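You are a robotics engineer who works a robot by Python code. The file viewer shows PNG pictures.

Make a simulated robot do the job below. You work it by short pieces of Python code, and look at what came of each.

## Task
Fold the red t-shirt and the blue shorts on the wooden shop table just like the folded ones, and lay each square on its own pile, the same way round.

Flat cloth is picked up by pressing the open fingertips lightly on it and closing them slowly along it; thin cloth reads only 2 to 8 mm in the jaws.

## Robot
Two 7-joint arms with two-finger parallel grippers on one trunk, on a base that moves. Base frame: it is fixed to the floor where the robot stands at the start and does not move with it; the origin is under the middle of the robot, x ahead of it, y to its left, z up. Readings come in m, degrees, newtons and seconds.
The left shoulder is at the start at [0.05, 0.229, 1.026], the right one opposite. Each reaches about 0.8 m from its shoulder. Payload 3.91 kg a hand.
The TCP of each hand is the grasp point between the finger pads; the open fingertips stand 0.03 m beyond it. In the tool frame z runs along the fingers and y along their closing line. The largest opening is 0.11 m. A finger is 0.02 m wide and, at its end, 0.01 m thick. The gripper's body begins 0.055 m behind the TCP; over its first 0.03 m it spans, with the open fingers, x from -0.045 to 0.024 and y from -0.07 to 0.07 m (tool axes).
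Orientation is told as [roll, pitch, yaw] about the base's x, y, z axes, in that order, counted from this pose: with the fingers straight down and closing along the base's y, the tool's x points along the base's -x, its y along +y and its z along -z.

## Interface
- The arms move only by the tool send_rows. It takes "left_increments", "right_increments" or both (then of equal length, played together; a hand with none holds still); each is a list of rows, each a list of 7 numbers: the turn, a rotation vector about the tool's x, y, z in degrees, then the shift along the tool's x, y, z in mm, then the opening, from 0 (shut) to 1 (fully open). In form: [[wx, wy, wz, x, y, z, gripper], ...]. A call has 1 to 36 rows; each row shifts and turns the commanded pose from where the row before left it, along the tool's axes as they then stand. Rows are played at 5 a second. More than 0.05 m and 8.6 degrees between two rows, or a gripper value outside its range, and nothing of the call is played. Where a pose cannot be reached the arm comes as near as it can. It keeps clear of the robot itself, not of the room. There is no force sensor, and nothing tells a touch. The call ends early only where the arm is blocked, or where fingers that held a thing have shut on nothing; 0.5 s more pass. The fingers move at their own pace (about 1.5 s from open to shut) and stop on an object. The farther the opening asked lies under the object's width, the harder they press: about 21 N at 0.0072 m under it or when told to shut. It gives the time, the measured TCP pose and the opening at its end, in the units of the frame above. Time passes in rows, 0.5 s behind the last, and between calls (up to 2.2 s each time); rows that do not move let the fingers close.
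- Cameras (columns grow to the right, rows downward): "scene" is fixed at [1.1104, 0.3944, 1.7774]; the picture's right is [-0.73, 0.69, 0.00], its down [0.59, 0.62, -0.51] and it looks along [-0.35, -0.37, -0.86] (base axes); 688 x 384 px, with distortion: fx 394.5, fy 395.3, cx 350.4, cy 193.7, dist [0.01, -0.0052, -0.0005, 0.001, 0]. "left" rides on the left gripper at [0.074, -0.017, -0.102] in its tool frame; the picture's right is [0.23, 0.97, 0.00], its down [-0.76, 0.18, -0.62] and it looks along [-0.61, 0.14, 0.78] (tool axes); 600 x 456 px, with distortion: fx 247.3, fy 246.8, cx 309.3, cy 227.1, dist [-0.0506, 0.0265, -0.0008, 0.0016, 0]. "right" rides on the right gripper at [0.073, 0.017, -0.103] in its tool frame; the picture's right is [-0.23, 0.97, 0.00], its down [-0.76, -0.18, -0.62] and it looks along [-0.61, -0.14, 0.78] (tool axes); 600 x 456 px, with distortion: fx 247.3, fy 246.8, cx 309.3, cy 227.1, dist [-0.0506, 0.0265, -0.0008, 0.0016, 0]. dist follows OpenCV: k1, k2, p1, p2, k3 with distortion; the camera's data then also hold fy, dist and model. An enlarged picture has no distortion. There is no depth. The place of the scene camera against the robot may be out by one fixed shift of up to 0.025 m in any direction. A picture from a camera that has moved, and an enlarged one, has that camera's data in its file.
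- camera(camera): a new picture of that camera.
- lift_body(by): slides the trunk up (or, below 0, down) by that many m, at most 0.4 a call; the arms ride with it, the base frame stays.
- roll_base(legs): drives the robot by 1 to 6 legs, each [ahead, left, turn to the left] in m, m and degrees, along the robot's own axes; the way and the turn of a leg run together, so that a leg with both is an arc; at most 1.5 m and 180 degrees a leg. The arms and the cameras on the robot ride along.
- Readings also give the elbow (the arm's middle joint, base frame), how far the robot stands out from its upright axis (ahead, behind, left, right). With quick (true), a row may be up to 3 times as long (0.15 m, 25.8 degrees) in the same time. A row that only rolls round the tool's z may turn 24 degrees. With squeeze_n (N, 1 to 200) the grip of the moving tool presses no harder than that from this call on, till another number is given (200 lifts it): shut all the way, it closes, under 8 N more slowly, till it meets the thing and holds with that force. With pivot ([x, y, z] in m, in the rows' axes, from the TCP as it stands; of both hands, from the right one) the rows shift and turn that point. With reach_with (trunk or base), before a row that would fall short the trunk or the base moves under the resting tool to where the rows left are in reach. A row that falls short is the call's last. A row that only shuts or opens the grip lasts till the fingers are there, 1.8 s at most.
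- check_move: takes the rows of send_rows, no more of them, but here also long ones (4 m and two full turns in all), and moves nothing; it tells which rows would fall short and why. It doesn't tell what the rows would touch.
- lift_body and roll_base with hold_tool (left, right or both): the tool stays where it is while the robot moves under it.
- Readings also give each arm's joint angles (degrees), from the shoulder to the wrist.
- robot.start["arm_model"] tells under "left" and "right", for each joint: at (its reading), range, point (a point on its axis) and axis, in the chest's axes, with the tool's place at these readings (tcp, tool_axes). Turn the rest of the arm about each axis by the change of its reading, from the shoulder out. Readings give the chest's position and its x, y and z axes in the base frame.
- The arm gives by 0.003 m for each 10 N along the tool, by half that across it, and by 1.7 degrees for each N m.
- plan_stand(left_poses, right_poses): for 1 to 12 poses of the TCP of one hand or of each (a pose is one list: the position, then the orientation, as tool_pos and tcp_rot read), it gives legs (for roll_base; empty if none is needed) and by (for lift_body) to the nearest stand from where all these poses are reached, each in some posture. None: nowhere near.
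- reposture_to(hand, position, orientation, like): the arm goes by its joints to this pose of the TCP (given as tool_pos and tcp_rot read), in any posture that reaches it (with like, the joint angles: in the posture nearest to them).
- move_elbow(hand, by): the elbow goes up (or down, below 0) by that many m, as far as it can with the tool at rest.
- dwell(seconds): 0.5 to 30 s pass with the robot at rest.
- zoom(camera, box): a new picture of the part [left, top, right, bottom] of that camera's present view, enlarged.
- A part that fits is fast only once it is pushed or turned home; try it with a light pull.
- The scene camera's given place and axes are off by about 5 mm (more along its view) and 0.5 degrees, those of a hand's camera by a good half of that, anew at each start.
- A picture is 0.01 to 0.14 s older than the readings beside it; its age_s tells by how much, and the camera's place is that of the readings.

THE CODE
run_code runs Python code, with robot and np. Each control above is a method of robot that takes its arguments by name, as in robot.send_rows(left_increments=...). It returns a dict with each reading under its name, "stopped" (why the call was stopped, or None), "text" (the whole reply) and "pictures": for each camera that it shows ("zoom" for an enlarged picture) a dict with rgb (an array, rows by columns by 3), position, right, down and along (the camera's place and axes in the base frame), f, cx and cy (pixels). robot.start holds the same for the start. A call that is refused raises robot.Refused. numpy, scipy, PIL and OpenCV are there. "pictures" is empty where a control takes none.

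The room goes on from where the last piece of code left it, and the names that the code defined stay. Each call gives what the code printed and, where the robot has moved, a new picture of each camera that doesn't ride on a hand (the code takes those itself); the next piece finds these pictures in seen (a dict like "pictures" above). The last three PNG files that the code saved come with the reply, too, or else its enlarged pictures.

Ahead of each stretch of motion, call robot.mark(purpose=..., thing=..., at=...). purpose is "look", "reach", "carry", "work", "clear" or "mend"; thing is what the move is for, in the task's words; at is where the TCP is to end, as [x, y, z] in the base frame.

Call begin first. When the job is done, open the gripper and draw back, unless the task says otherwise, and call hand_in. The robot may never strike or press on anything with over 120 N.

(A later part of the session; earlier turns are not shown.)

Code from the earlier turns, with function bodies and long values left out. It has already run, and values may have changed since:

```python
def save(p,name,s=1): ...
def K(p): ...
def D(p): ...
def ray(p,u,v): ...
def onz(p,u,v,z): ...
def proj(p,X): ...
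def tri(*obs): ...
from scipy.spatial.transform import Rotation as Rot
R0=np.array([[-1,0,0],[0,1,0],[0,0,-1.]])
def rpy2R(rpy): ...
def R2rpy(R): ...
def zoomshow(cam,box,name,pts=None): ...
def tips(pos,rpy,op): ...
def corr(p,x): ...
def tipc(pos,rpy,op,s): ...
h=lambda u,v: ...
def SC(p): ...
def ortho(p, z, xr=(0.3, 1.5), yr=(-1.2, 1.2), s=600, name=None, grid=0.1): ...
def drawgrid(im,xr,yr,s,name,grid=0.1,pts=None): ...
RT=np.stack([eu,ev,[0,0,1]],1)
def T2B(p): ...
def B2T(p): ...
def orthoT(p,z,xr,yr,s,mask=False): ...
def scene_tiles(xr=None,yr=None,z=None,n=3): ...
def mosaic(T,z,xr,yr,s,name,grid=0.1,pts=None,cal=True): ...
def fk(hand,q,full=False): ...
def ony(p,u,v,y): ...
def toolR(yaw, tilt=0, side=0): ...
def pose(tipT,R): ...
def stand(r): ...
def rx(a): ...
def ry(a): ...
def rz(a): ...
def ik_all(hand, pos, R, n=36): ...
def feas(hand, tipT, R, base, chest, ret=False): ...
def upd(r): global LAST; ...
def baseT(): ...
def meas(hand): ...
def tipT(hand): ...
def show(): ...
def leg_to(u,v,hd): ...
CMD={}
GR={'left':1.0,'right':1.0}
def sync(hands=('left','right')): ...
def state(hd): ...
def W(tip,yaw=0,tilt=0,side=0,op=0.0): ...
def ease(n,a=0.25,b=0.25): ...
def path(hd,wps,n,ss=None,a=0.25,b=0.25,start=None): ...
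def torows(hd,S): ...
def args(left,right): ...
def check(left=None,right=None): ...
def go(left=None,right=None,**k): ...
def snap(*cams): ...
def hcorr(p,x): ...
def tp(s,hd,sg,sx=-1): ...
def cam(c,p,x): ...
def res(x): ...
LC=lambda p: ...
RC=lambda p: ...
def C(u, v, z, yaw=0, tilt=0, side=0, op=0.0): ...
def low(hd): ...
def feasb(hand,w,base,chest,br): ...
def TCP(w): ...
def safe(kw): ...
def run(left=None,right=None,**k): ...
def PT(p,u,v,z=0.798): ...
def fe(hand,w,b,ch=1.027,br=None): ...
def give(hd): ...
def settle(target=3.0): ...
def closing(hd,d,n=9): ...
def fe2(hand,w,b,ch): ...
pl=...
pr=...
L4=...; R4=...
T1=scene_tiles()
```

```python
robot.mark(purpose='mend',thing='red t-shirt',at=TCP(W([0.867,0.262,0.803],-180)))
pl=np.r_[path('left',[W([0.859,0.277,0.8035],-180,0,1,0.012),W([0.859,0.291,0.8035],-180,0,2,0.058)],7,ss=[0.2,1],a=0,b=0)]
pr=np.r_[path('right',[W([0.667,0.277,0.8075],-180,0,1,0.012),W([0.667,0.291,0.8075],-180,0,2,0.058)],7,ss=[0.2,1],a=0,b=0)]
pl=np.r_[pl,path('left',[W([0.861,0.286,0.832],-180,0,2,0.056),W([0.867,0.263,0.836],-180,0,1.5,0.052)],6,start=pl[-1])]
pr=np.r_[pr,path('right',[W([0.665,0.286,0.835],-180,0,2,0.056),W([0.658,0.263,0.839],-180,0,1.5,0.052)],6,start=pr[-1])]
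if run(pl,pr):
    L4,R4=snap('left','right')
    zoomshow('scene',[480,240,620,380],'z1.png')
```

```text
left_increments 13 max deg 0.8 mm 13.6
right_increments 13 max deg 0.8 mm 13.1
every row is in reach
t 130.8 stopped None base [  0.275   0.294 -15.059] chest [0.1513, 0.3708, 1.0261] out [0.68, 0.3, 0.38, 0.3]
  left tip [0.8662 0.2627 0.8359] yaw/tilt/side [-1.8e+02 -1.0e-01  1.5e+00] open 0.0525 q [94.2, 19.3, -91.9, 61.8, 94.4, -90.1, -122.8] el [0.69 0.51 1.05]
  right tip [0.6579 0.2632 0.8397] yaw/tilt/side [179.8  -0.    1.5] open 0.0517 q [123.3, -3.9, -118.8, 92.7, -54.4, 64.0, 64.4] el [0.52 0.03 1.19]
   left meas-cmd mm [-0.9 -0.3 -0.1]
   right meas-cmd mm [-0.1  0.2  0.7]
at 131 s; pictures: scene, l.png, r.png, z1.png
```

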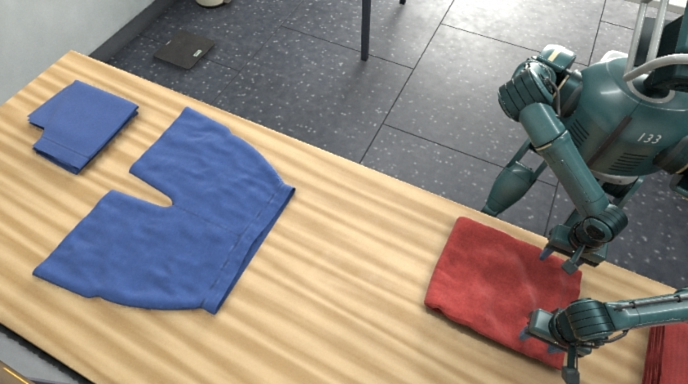

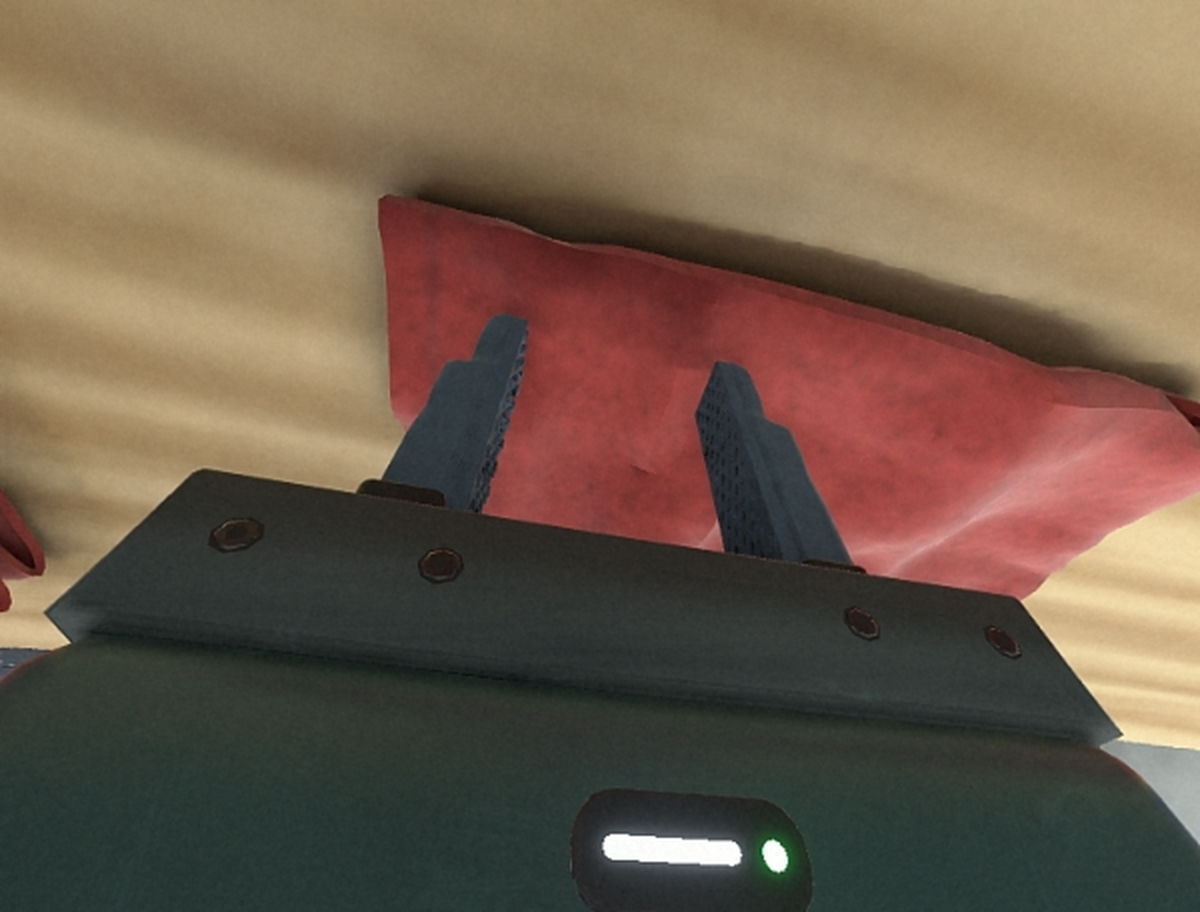

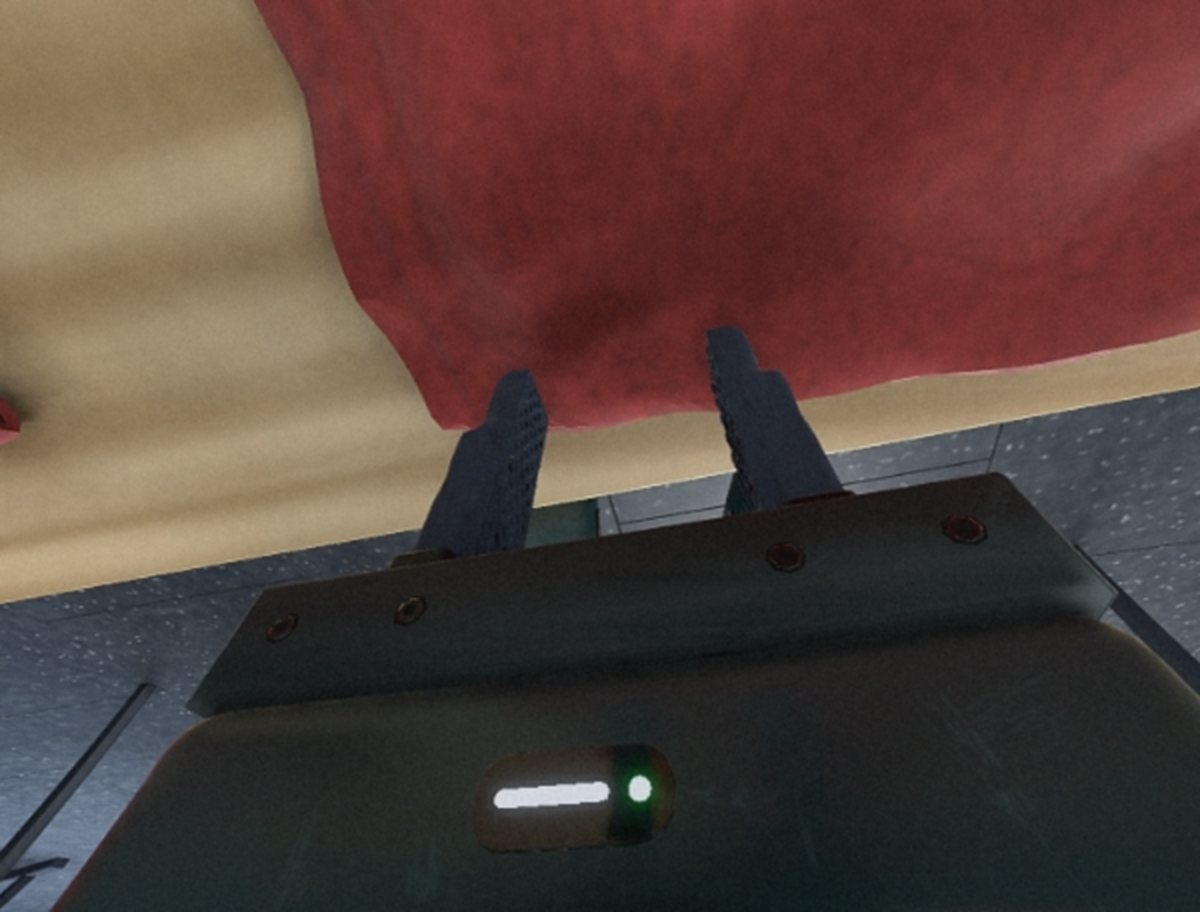

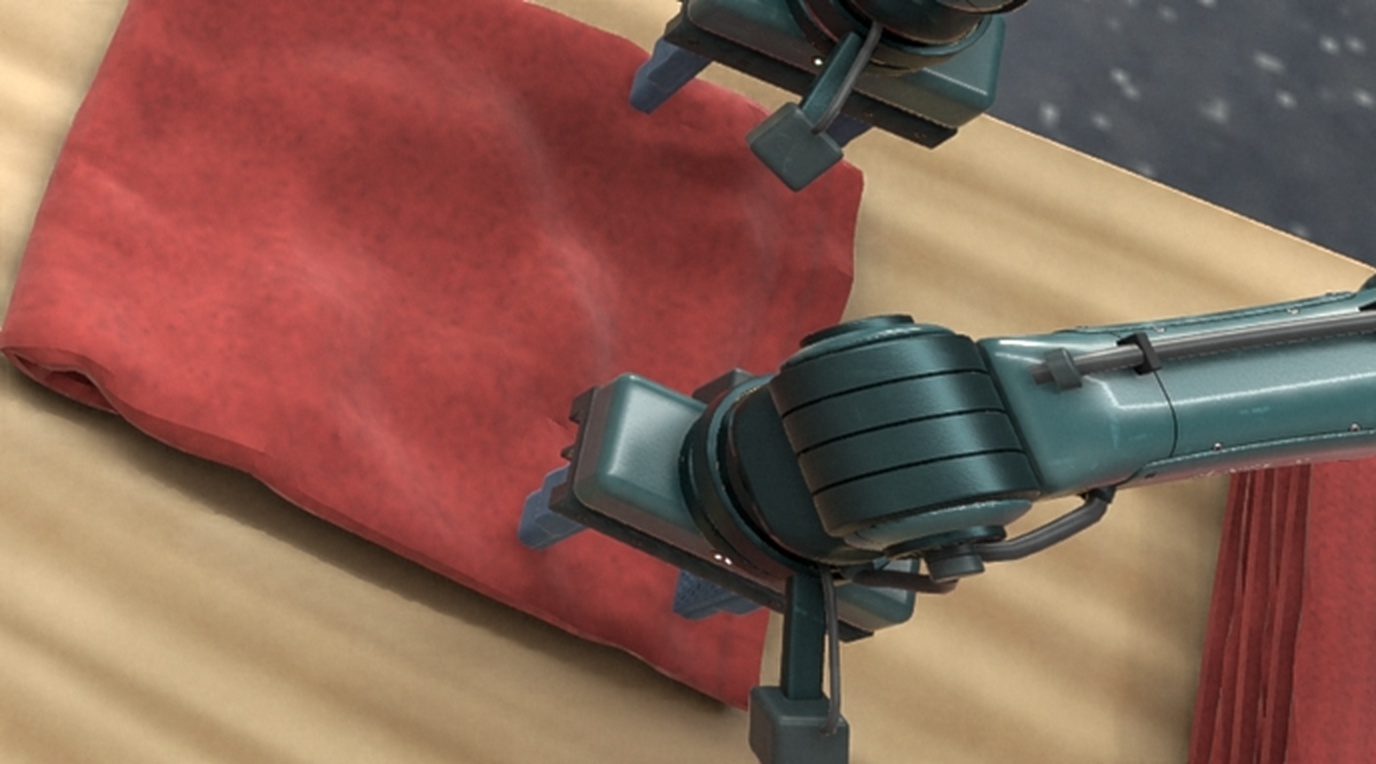

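```python
print(PT(LC(L4),381,197,0.803),PT(LC(L4),392,410,0.803),PT(RC(R4),435,425,0.803),PT(RC(R4),320,190,0.803))
pl=path('left',[W([0.867,0.265,0.7985],-180,0,1.5,0.052)],5,b=0.6);pr=path('right',[W([0.658,0.265,0.802],-180,0,1.5,0.052)],5,b=0.6)
run(pl,pr)
if min(give('left'),give('right'))>2.3:
    def cl2(hd):
        s=state(hd).copy();s[1]-=0.008;s[5]=3;s[6]=0;p=path(hd,[s],11,a=0,b=0);return np.r_[p,p[-1:]]
    run(cl2('left'),cl2('right'))
L4,R4=snap('left','right')
zoomshow('scene',[480,240,620,380],'z1.png');
```

```text
[0.8895 0.3374 0.803 ] [0.8124 0.338  0.803 ] [0.6335 0.3449 0.803 ] [0.7231 0.3401 0.803 ]
left_increments 5 max deg 103.8 mm 10.8
right_increments 5 max deg 103.8 mm 10.7
left hand would fall short: row 1, 2, 3 (row 1: joint 7 at its end (1 is at the shoulder); short by 0.001 m and 9.0 degrees; another posture of the arm reaches the last pose; with reach_with the robot looks for a place from which the rows are in reach)
right hand would fall short: row 2, 3, 4 (row 2: the arm would meet the robot's body; short by 0.002 m and 24.0 degrees; another posture of the arm reaches the last pose; with reach_with the robot looks for a place from which the rows are in reach)
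NOT PLAYED
at 131 s; pictures: scene, l.png, r.png, z1.png
```

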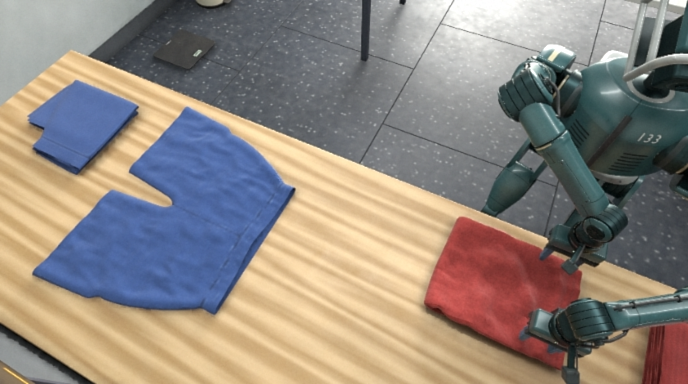

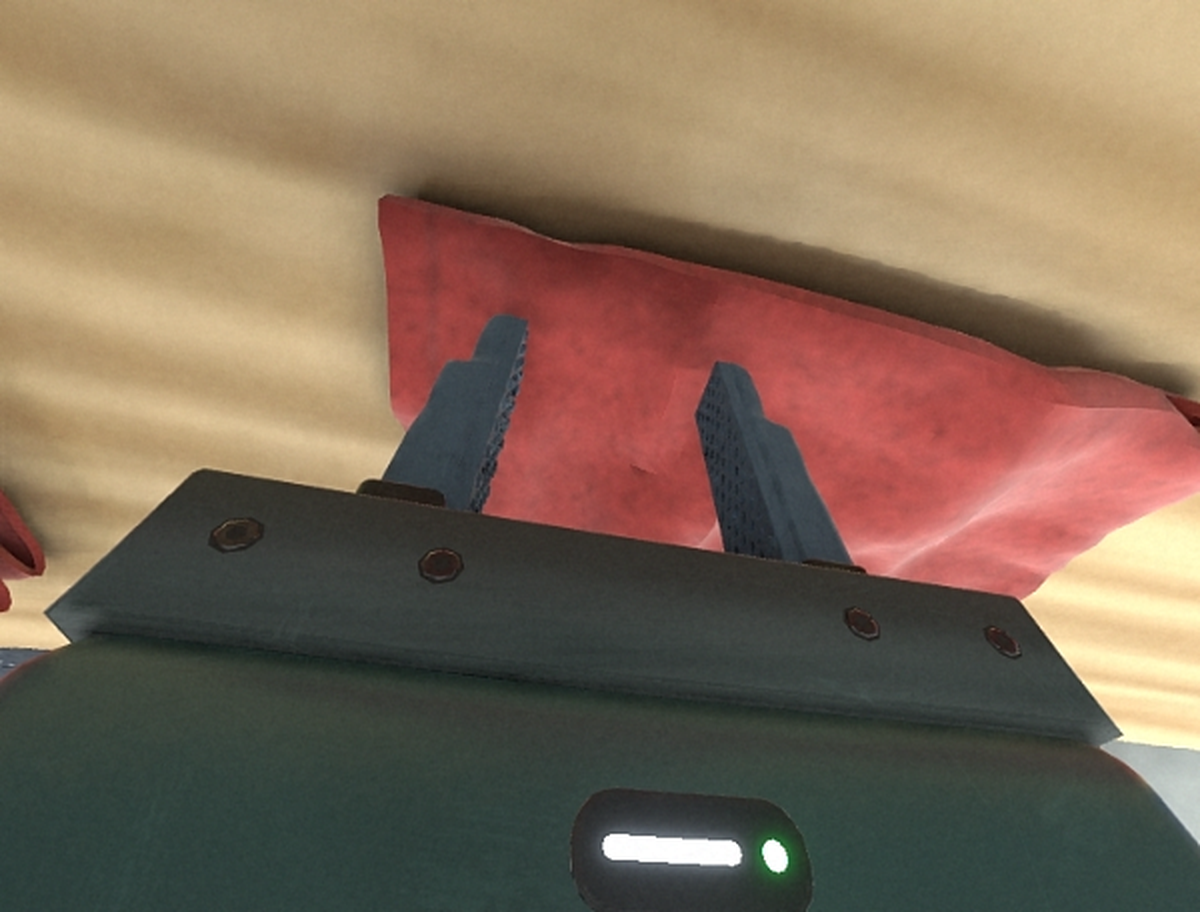

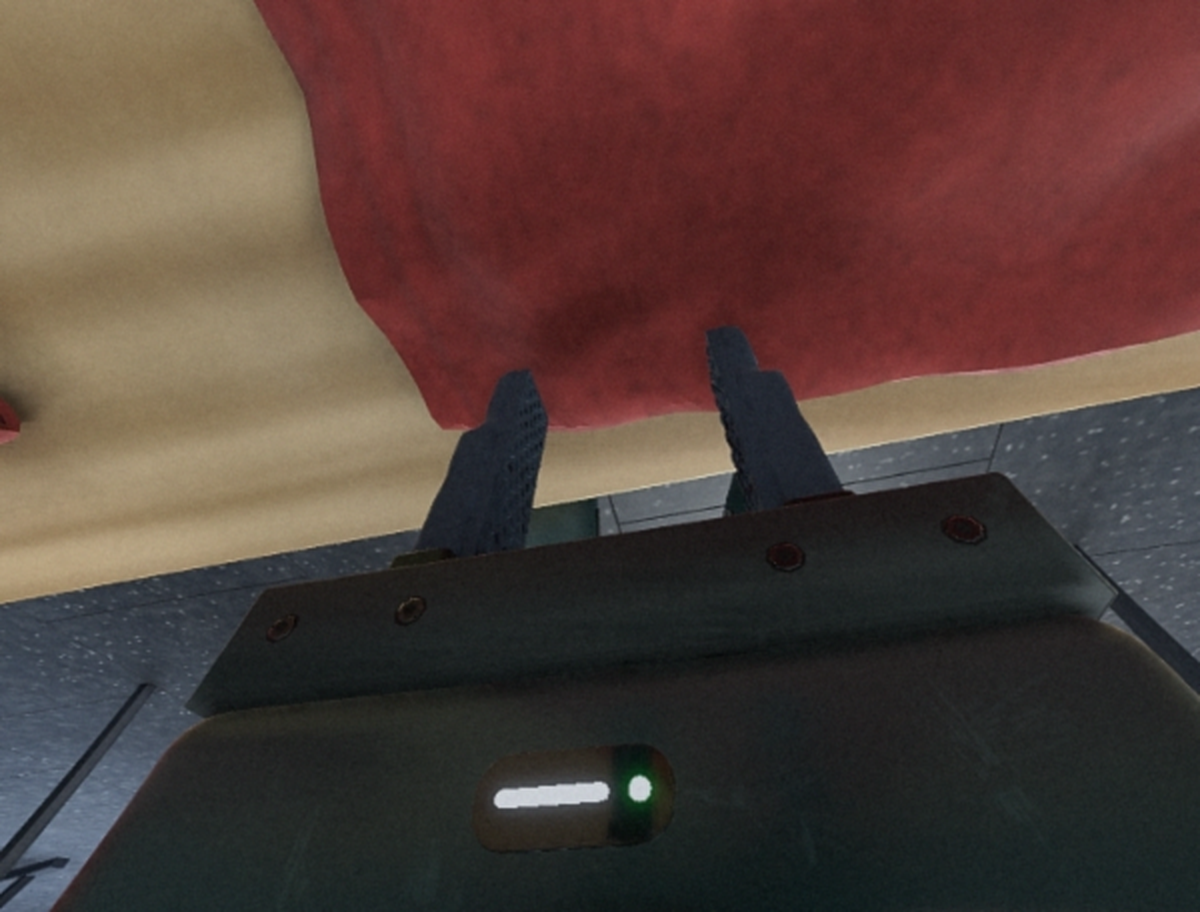

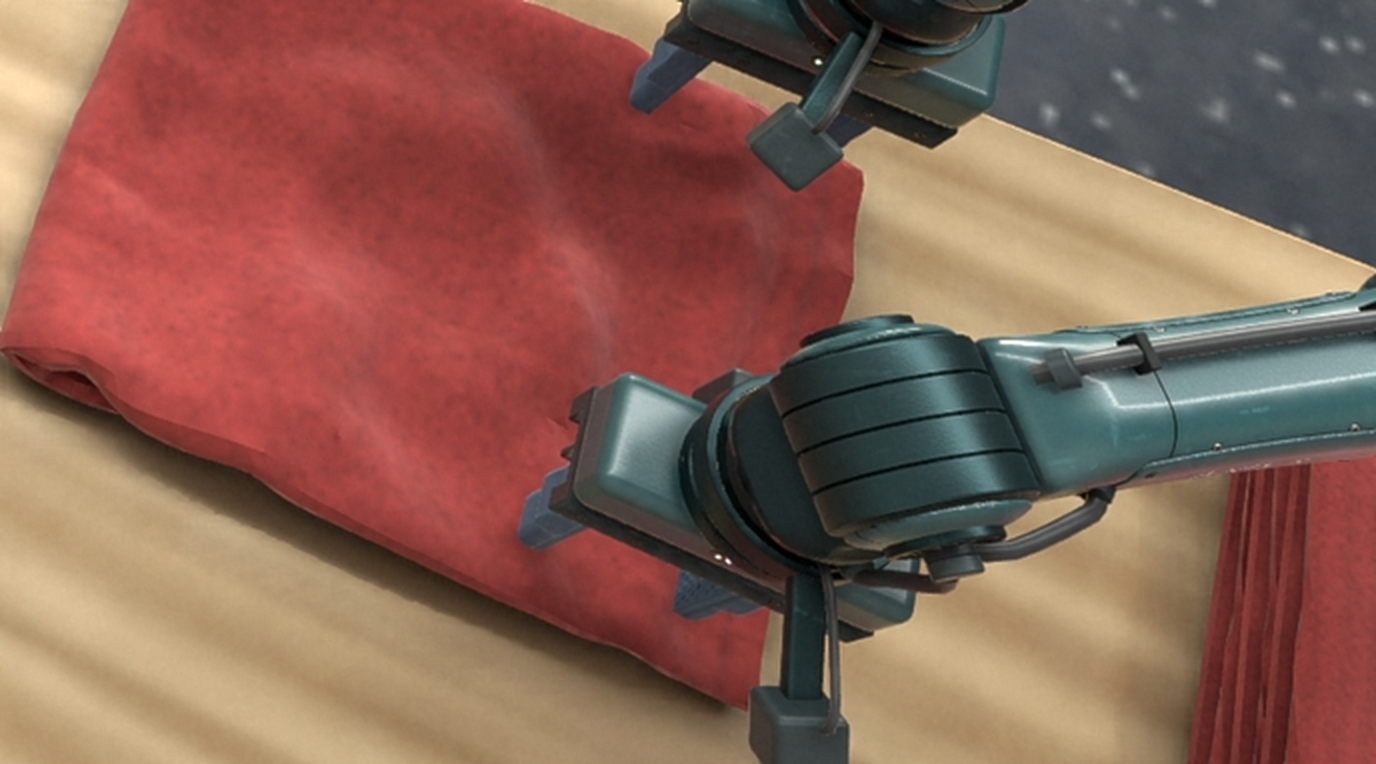

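```python
def state(hd):
    p,R=CMD[hd];e=Rot.from_matrix(RT.T@R@R0.T).as_euler('ZYX',degrees=True)*[1,-1,1]
    if e[0]>130: e[0]-=360
    return np.r_[B2T(p+0.03*R[:,2]),e,GR[hd]*0.11]
pl=path('left',[W([0.867,0.264,0.7985],-180,0,1.5,0.052)],5,b=0.6);pr=path('right',[W([0.658,0.266,0.802],-180,0,1.5,0.052)],5,b=0.6)
if run(pl,pr) and min(give('left'),give('right'))>2.3:
    def cl2(hd):
        s=state(hd).copy();s[1]-=0.008;s[5]=3;s[6]=0;p=path(hd,[s],11,a=0,b=0);return np.r_[p,p[-1:]]
    run(cl2('left'),cl2('right'))
L4,R4=snap('left','right')
zoomshow('scene',[480,240,620,380],'z1.png');
```

```text
left_increments 5 max deg 0.0 mm 10.8
right_increments 5 max deg 0.0 mm 10.7
every row is in reach
t 132.6 stopped None base [  0.275   0.294 -15.059] chest [0.1504, 0.3704, 1.0262] out [0.68, 0.3, 0.38, 0.3]
  left tip [0.8666 0.2625 0.8017] yaw/tilt/side [-180.    -0.3    1.7] open 0.0525 q [90.6, 19.5, -92.3, 62.0, 92.2, -86.9, -122.7] el [0.69 0.51 1.03]
  right tip [0.658  0.2651 0.8061] yaw/tilt/side [179.8  -0.2   1.6] open 0.0517 q [120.2, -5.8, -121.4, 92.7, -57.1, 60.3, 66.0] el [0.53 0.04 1.17]
   left meas-cmd mm [-0.5 -1.4  3.2]
   right meas-cmd mm [-0.1 -0.8  4.1]
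left_increments 12 max deg 0.1 mm 0.7
right_increments 12 max deg 0.1 mm 0.7
every row is in reach
t 135.1 stopped None base [  0.275   0.294 -15.059] chest [0.1503, 0.3708, 1.0261] out [0.68, 0.3, 0.38, 0.3]
  left tip [0.8663 0.2558 0.8022] yaw/tilt/side [-180.    -0.2    3.1] open 0.0083 q [90.2, 19.1, -91.5, 61.6, 92.4, -86.3, -122.9] el [0.69 0.51 1.03]
  right tip [0.6582 0.2593 0.8068] yaw/tilt/side [-180.    -0.3    3. ] open 0.0091 q [120.6, -5.9, -121.8, 92.9, -57.3, 61.1, 65.8] el [0.53 0.04 1.17]
   left meas-cmd mm [-0.8 -0.1  3.7]
   right meas-cmd mm [0.  1.3 4.8]
at 135 s; pictures: scene, l.png, r.png, z1.png
```

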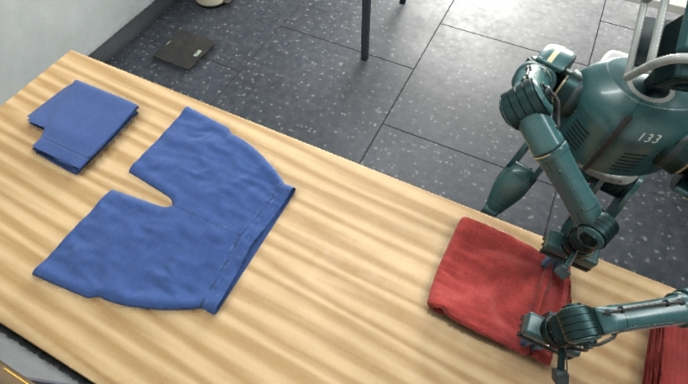

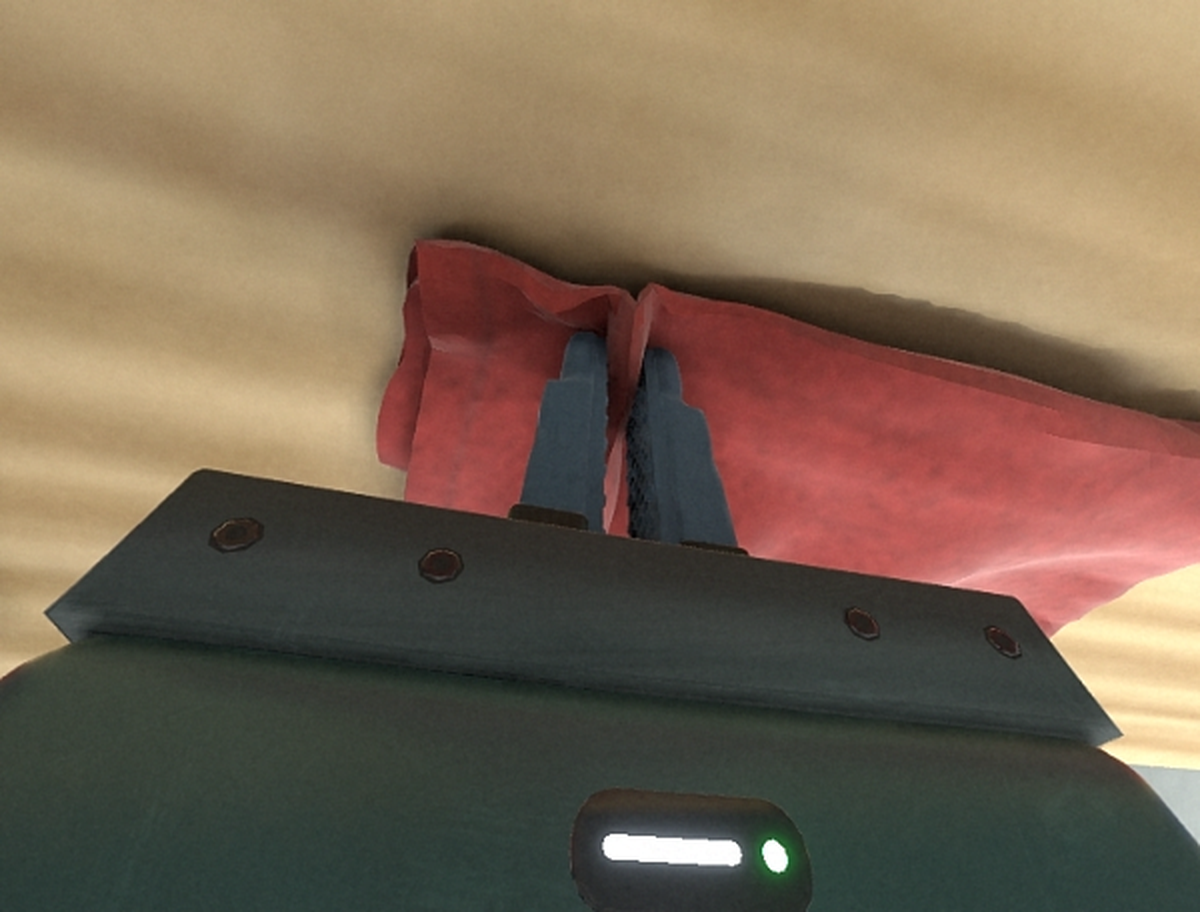

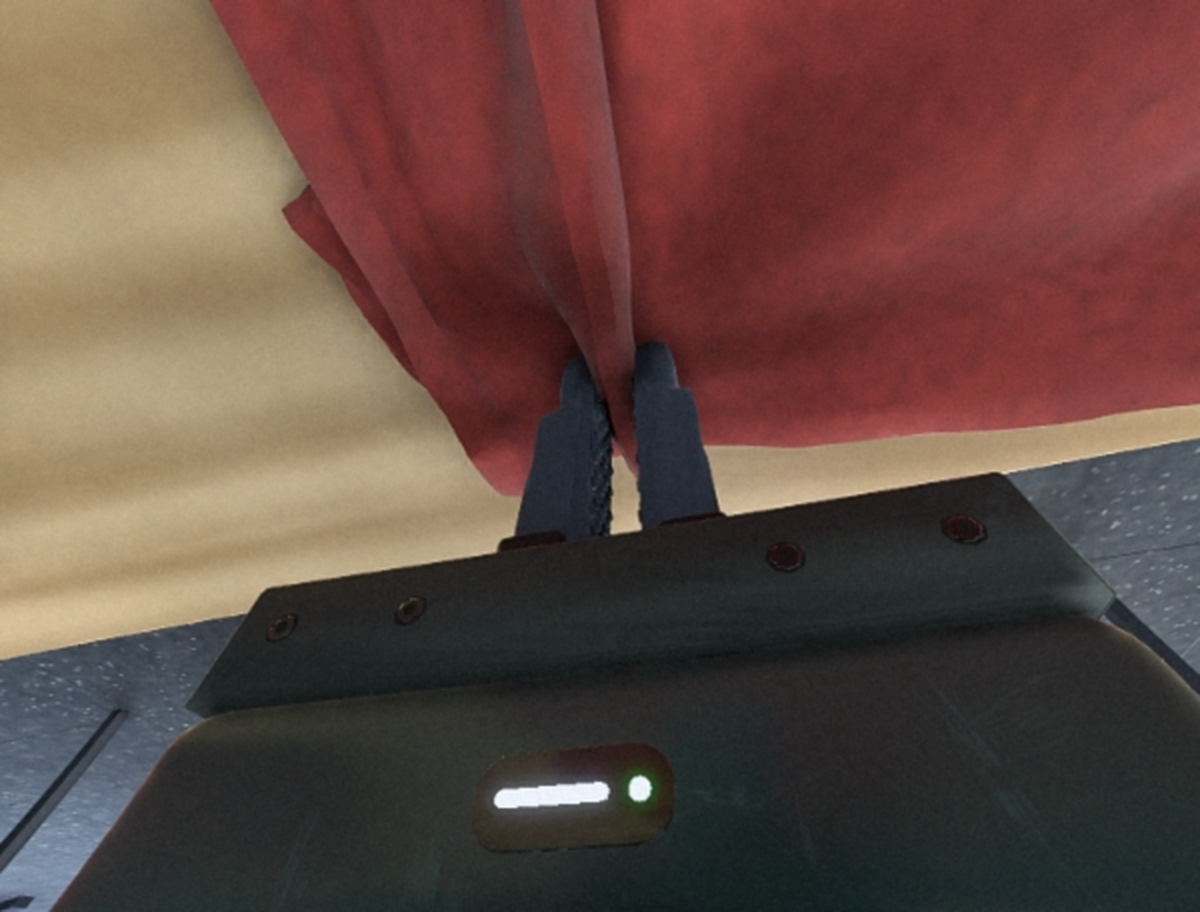

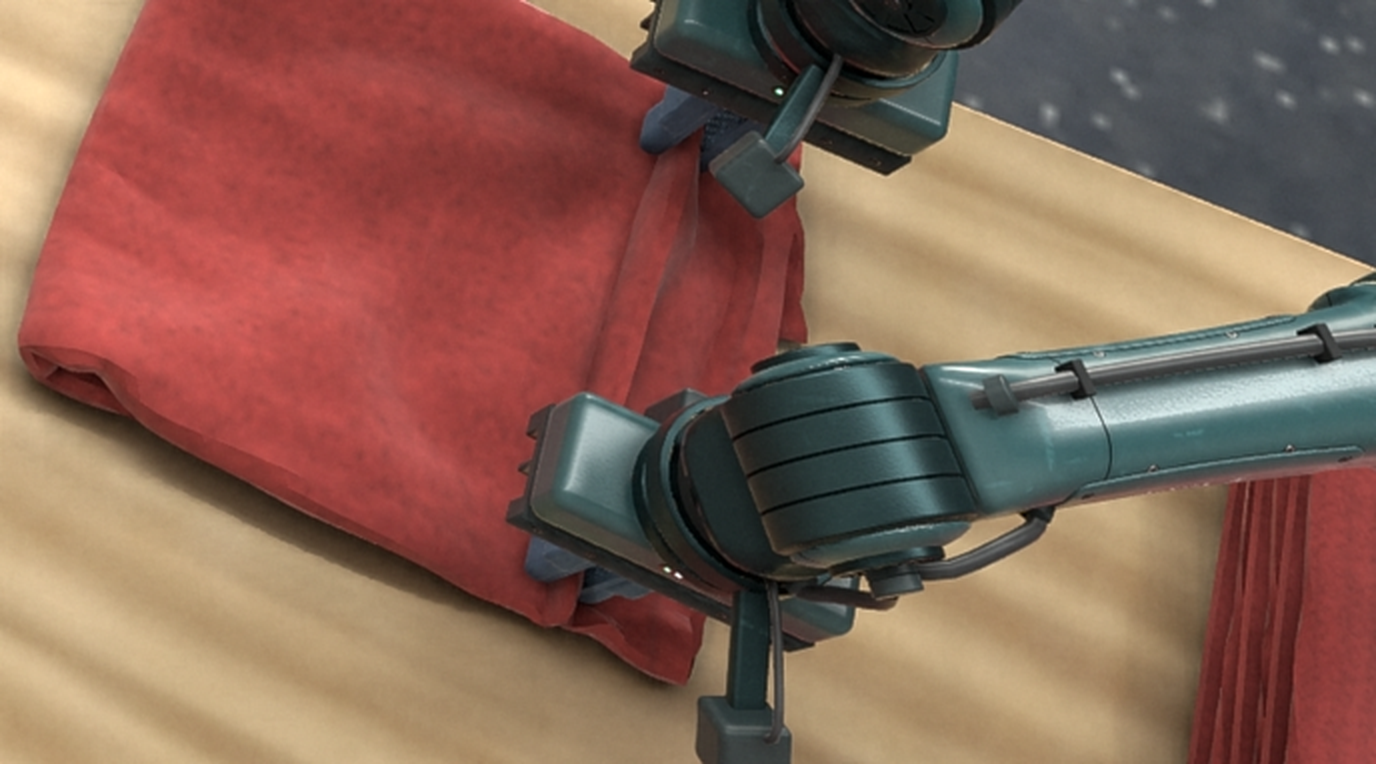

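```python
show()
robot.mark(purpose='carry',thing='red t-shirt',at=TCP(W([0.93,0.75,0.88],-90,0,-25)))
pl=path('left',[W([0.866,0.252,0.845],-180,0,0)],5);pr=path('right',[W([0.658,0.255,0.849],-180,0,0)],5)
if run(pl,pr):
    L4,R4=snap('left','right')
    zoomshow('scene',[480,240,620,380],'z1.png');
```

```text
t 135.1 stopped None base [  0.275   0.294 -15.059] chest [0.1503, 0.3708, 1.0261] out [0.68, 0.3, 0.38, 0.3]
  left tip [0.8663 0.2558 0.8022] yaw/tilt/side [-180.    -0.2    3.1] open 0.0083 q [90.2, 19.1, -91.5, 61.6, 92.4, -86.3, -122.9] el [0.69 0.51 1.03]
  right tip [0.6582 0.2593 0.8068] yaw/tilt/side [-180.    -0.3    3. ] open 0.0091 q [120.6, -5.9, -121.8, 92.9, -57.3, 61.1, 65.8] el [0.53 0.04 1.17]
left_increments 5 max deg 0.7 mm 11.5
right_increments 5 max deg 0.7 mm 11.6
every row is in reach
t 136.7 stopped None base [  0.275   0.294 -15.059] chest [0.1516, 0.3709, 1.0269] out [0.68, 0.3, 0.36, 0.3]
  left tip [0.8662 0.2504 0.8448] yaw/tilt/side [179.9   0.2   0.3] open 0.0081 q [94.1, 16.0, -90.2, 58.0, 93.2, -92.8, -123.3] el [0.69 0.49 1.05]
  right tip [0.6582 0.2541 0.8498] yaw/tilt/side [179.9   0.2   0.4] open 0.0086 q [124.2, -1.4, -118.6, 93.9, -53.5, 64.0, 62.7] el [0.52 0.02 1.19]
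   left meas-cmd mm [ 0.3 -1.4 -0.2]
   right meas-cmd mm [ 0.3 -0.7  0.8]
at 137 s; pictures: scene, l.png, r.png, z1.png
```

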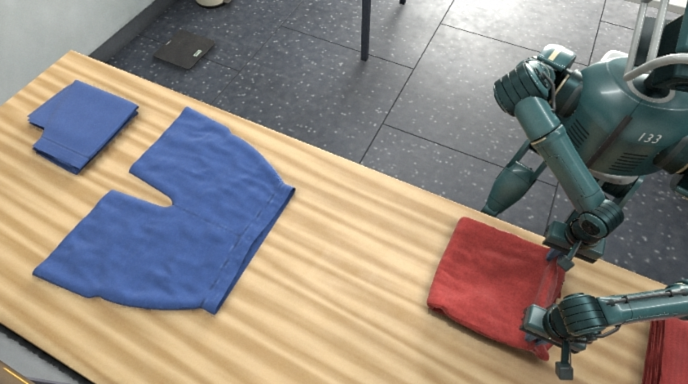

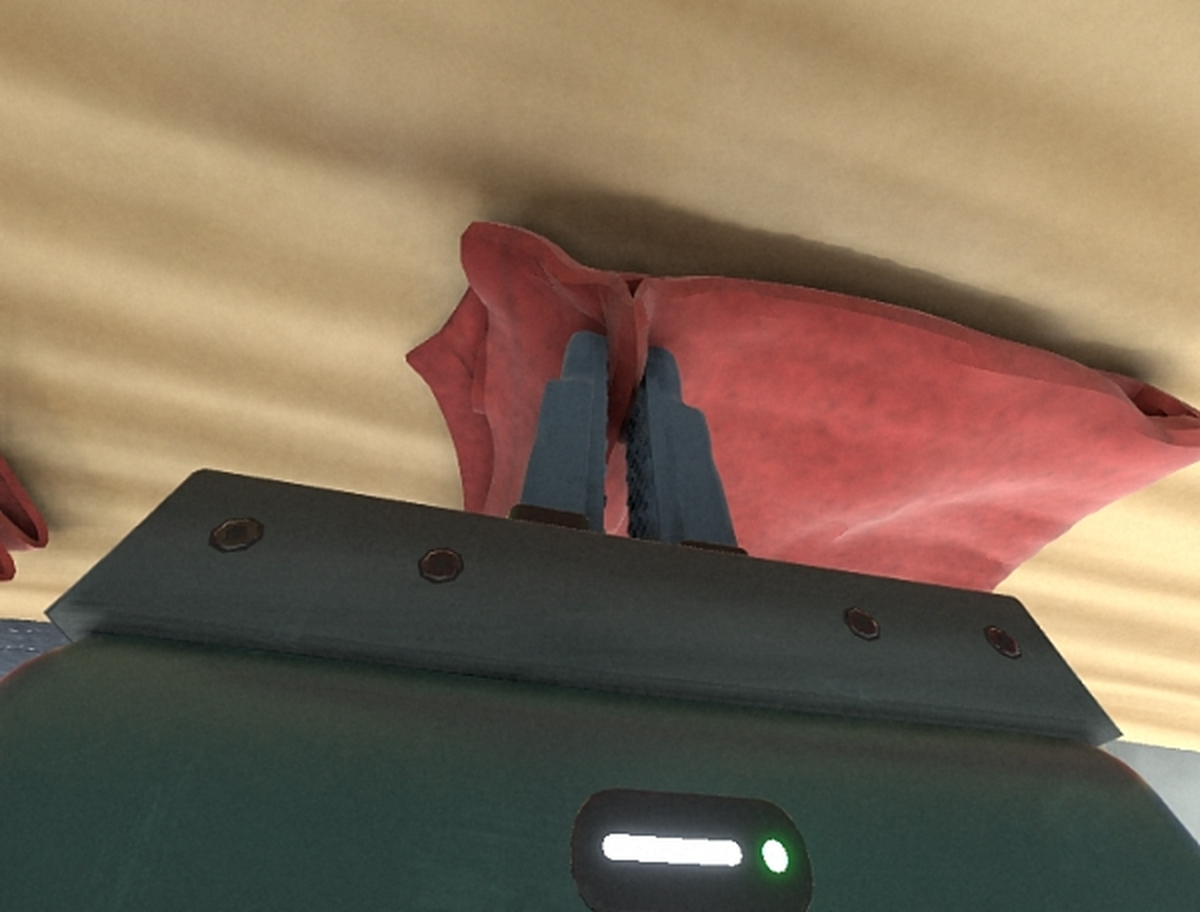

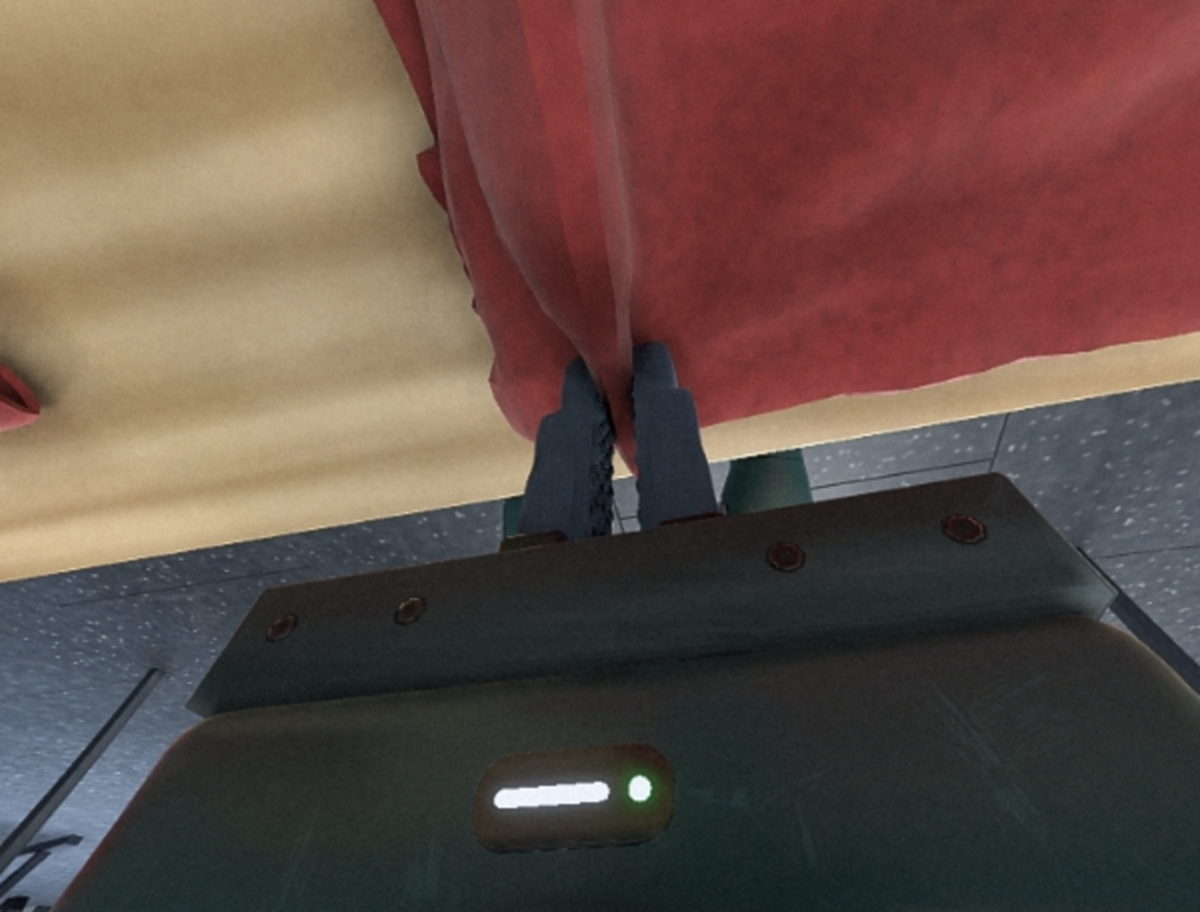

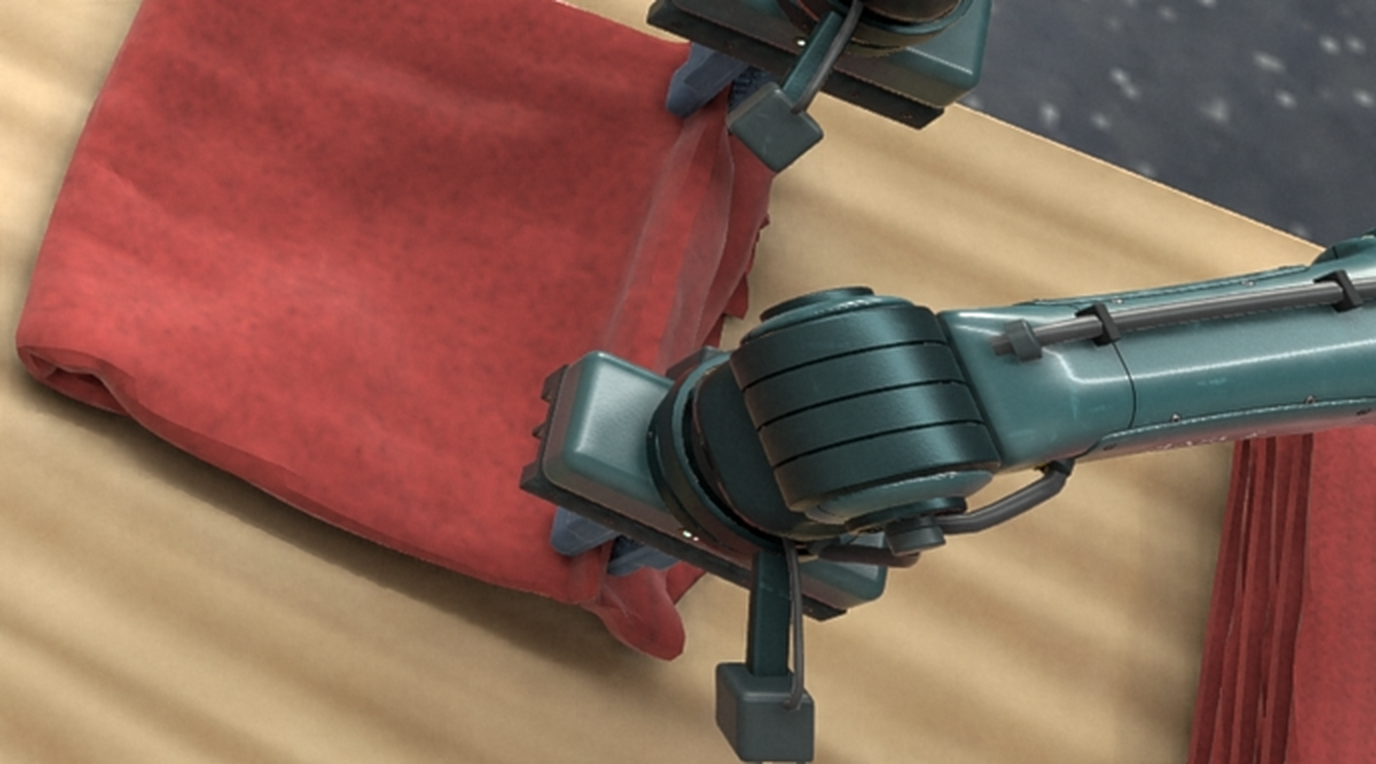

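```python
print('collar tip if on table',PT(LC(L4),406,357,0.798),' shoulder edge',PT(LC(L4),470,288,0.798),PT(LC(L4),466,510,0.798))
print('right',PT(RC(R4),417,152,0.798),PT(RC(R4),375,2,0.798))
zoomshow('left',[190,90,390,230],'z1.png')
zoomshow('scene',[490,315,600,380],'z2.png')
T1=scene_tiles();mosaic(T1,0.80,(0.55,1.0),(-0.1,0.5),1800,'o2.png',0.02);
```

```text
collar tip if on table [0.827  0.3259 0.798 ]  shoulder edge [0.8605 0.3023 0.798 ] [0.7449 0.2998 0.798 ]
right [0.7247 0.3043 0.798 ] [0.7602 0.2988 0.798 ]
at 137 s; pictures: z1.png, z2.png, o2.png
```

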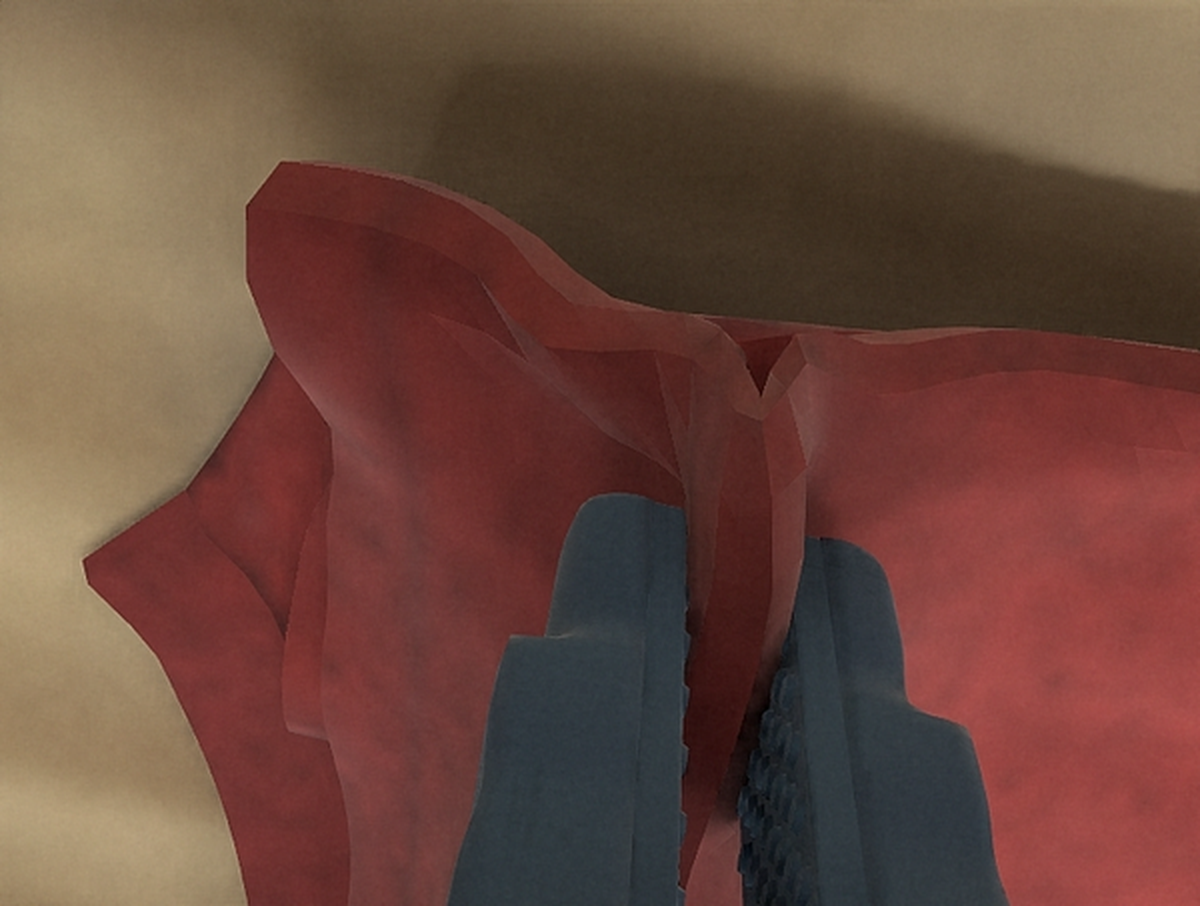

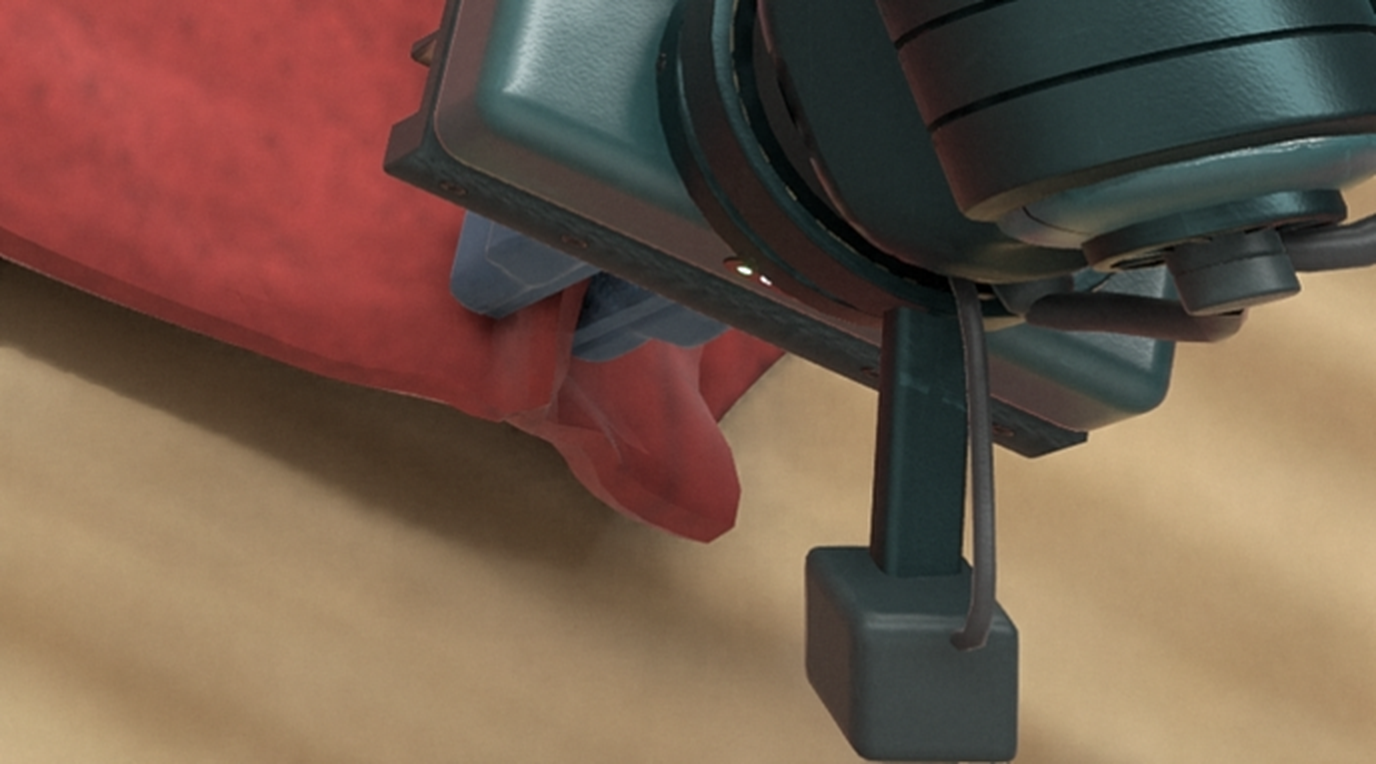

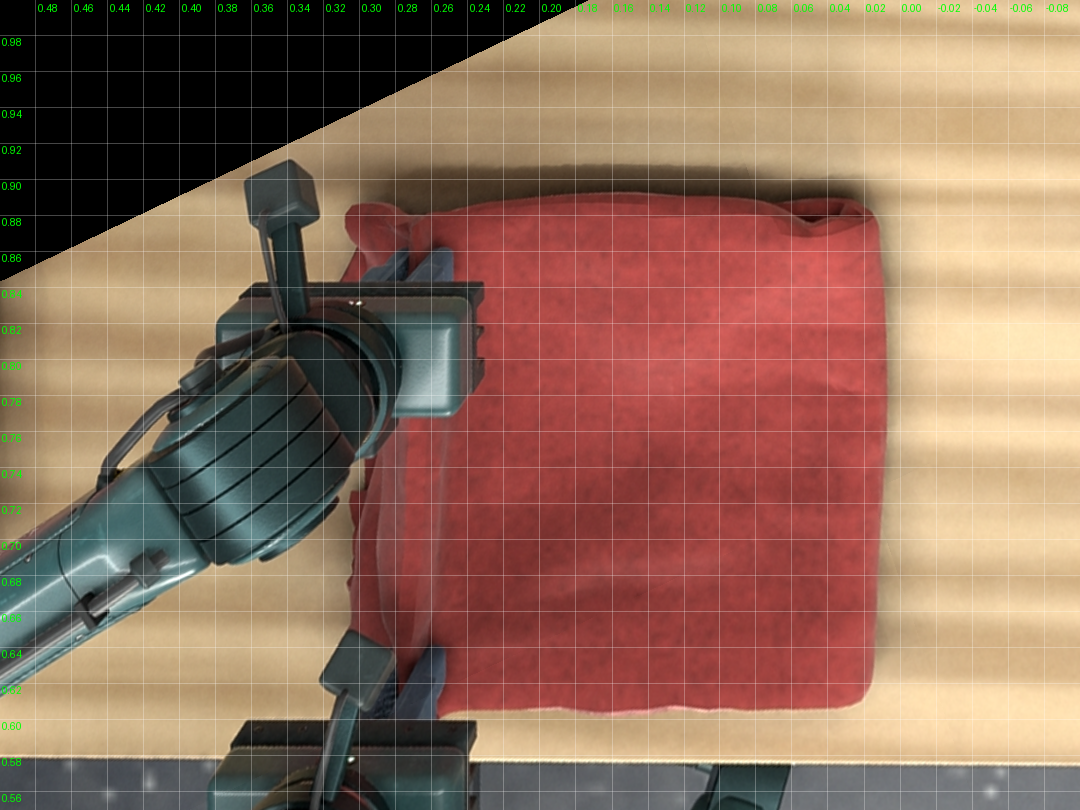

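```python
robot.mark(purpose='mend',thing='red t-shirt',at=TCP(W([0.866,0.285,0.835],-180,0,-20)))
pl=path('left',[W([0.866,0.238,0.90],-180,0,-4),W([0.866,0.232,0.95],-180,0,-8)],7);pr=path('right',[W([0.658,0.241,0.904],-180,0,-4),W([0.658,0.235,0.954],-180,0,-8)],7)
if run(pl,pr):
    L4,R4=snap('left','right')
    T1=scene_tiles();mosaic(T1,0.803,(0.5,1.0),(-0.1,0.5),1800,'o2.png',0.02);
```

```text
left_increments 7 max deg 1.4 mm 19.6
right_increments 7 max deg 1.4 mm 19.6
every row is in reach
t 138.7 stopped None base [  0.275   0.294 -15.059] chest [0.1516, 0.3709, 1.0273] out [0.69, 0.3, 0.3, 0.33]
  left tip [0.8664 0.2306 0.9501] yaw/tilt/side [-1.798e+02 -1.000e-01 -8.000e+00] open 0.0081 q [104.9, 0.8, -91.7, 35.4, 94.6, -107.3, -130.9] el [0.66 0.41 1.11]
  right tip [0.6581 0.2344 0.9552] yaw/tilt/side [ 1.799e+02 -1.000e-01 -7.800e+00] open 0.0086 q [130.5, 10.2, -111.0, 93.6, -45.8, 71.7, 55.6] el [ 0.48 -0.03  1.22]
   left meas-cmd mm [ 0.4 -1.4  0.1]
   right meas-cmd mm [ 0.1 -0.5  1.2]
at 140 s; pictures: scene, l.png, r.png, o2.png
```

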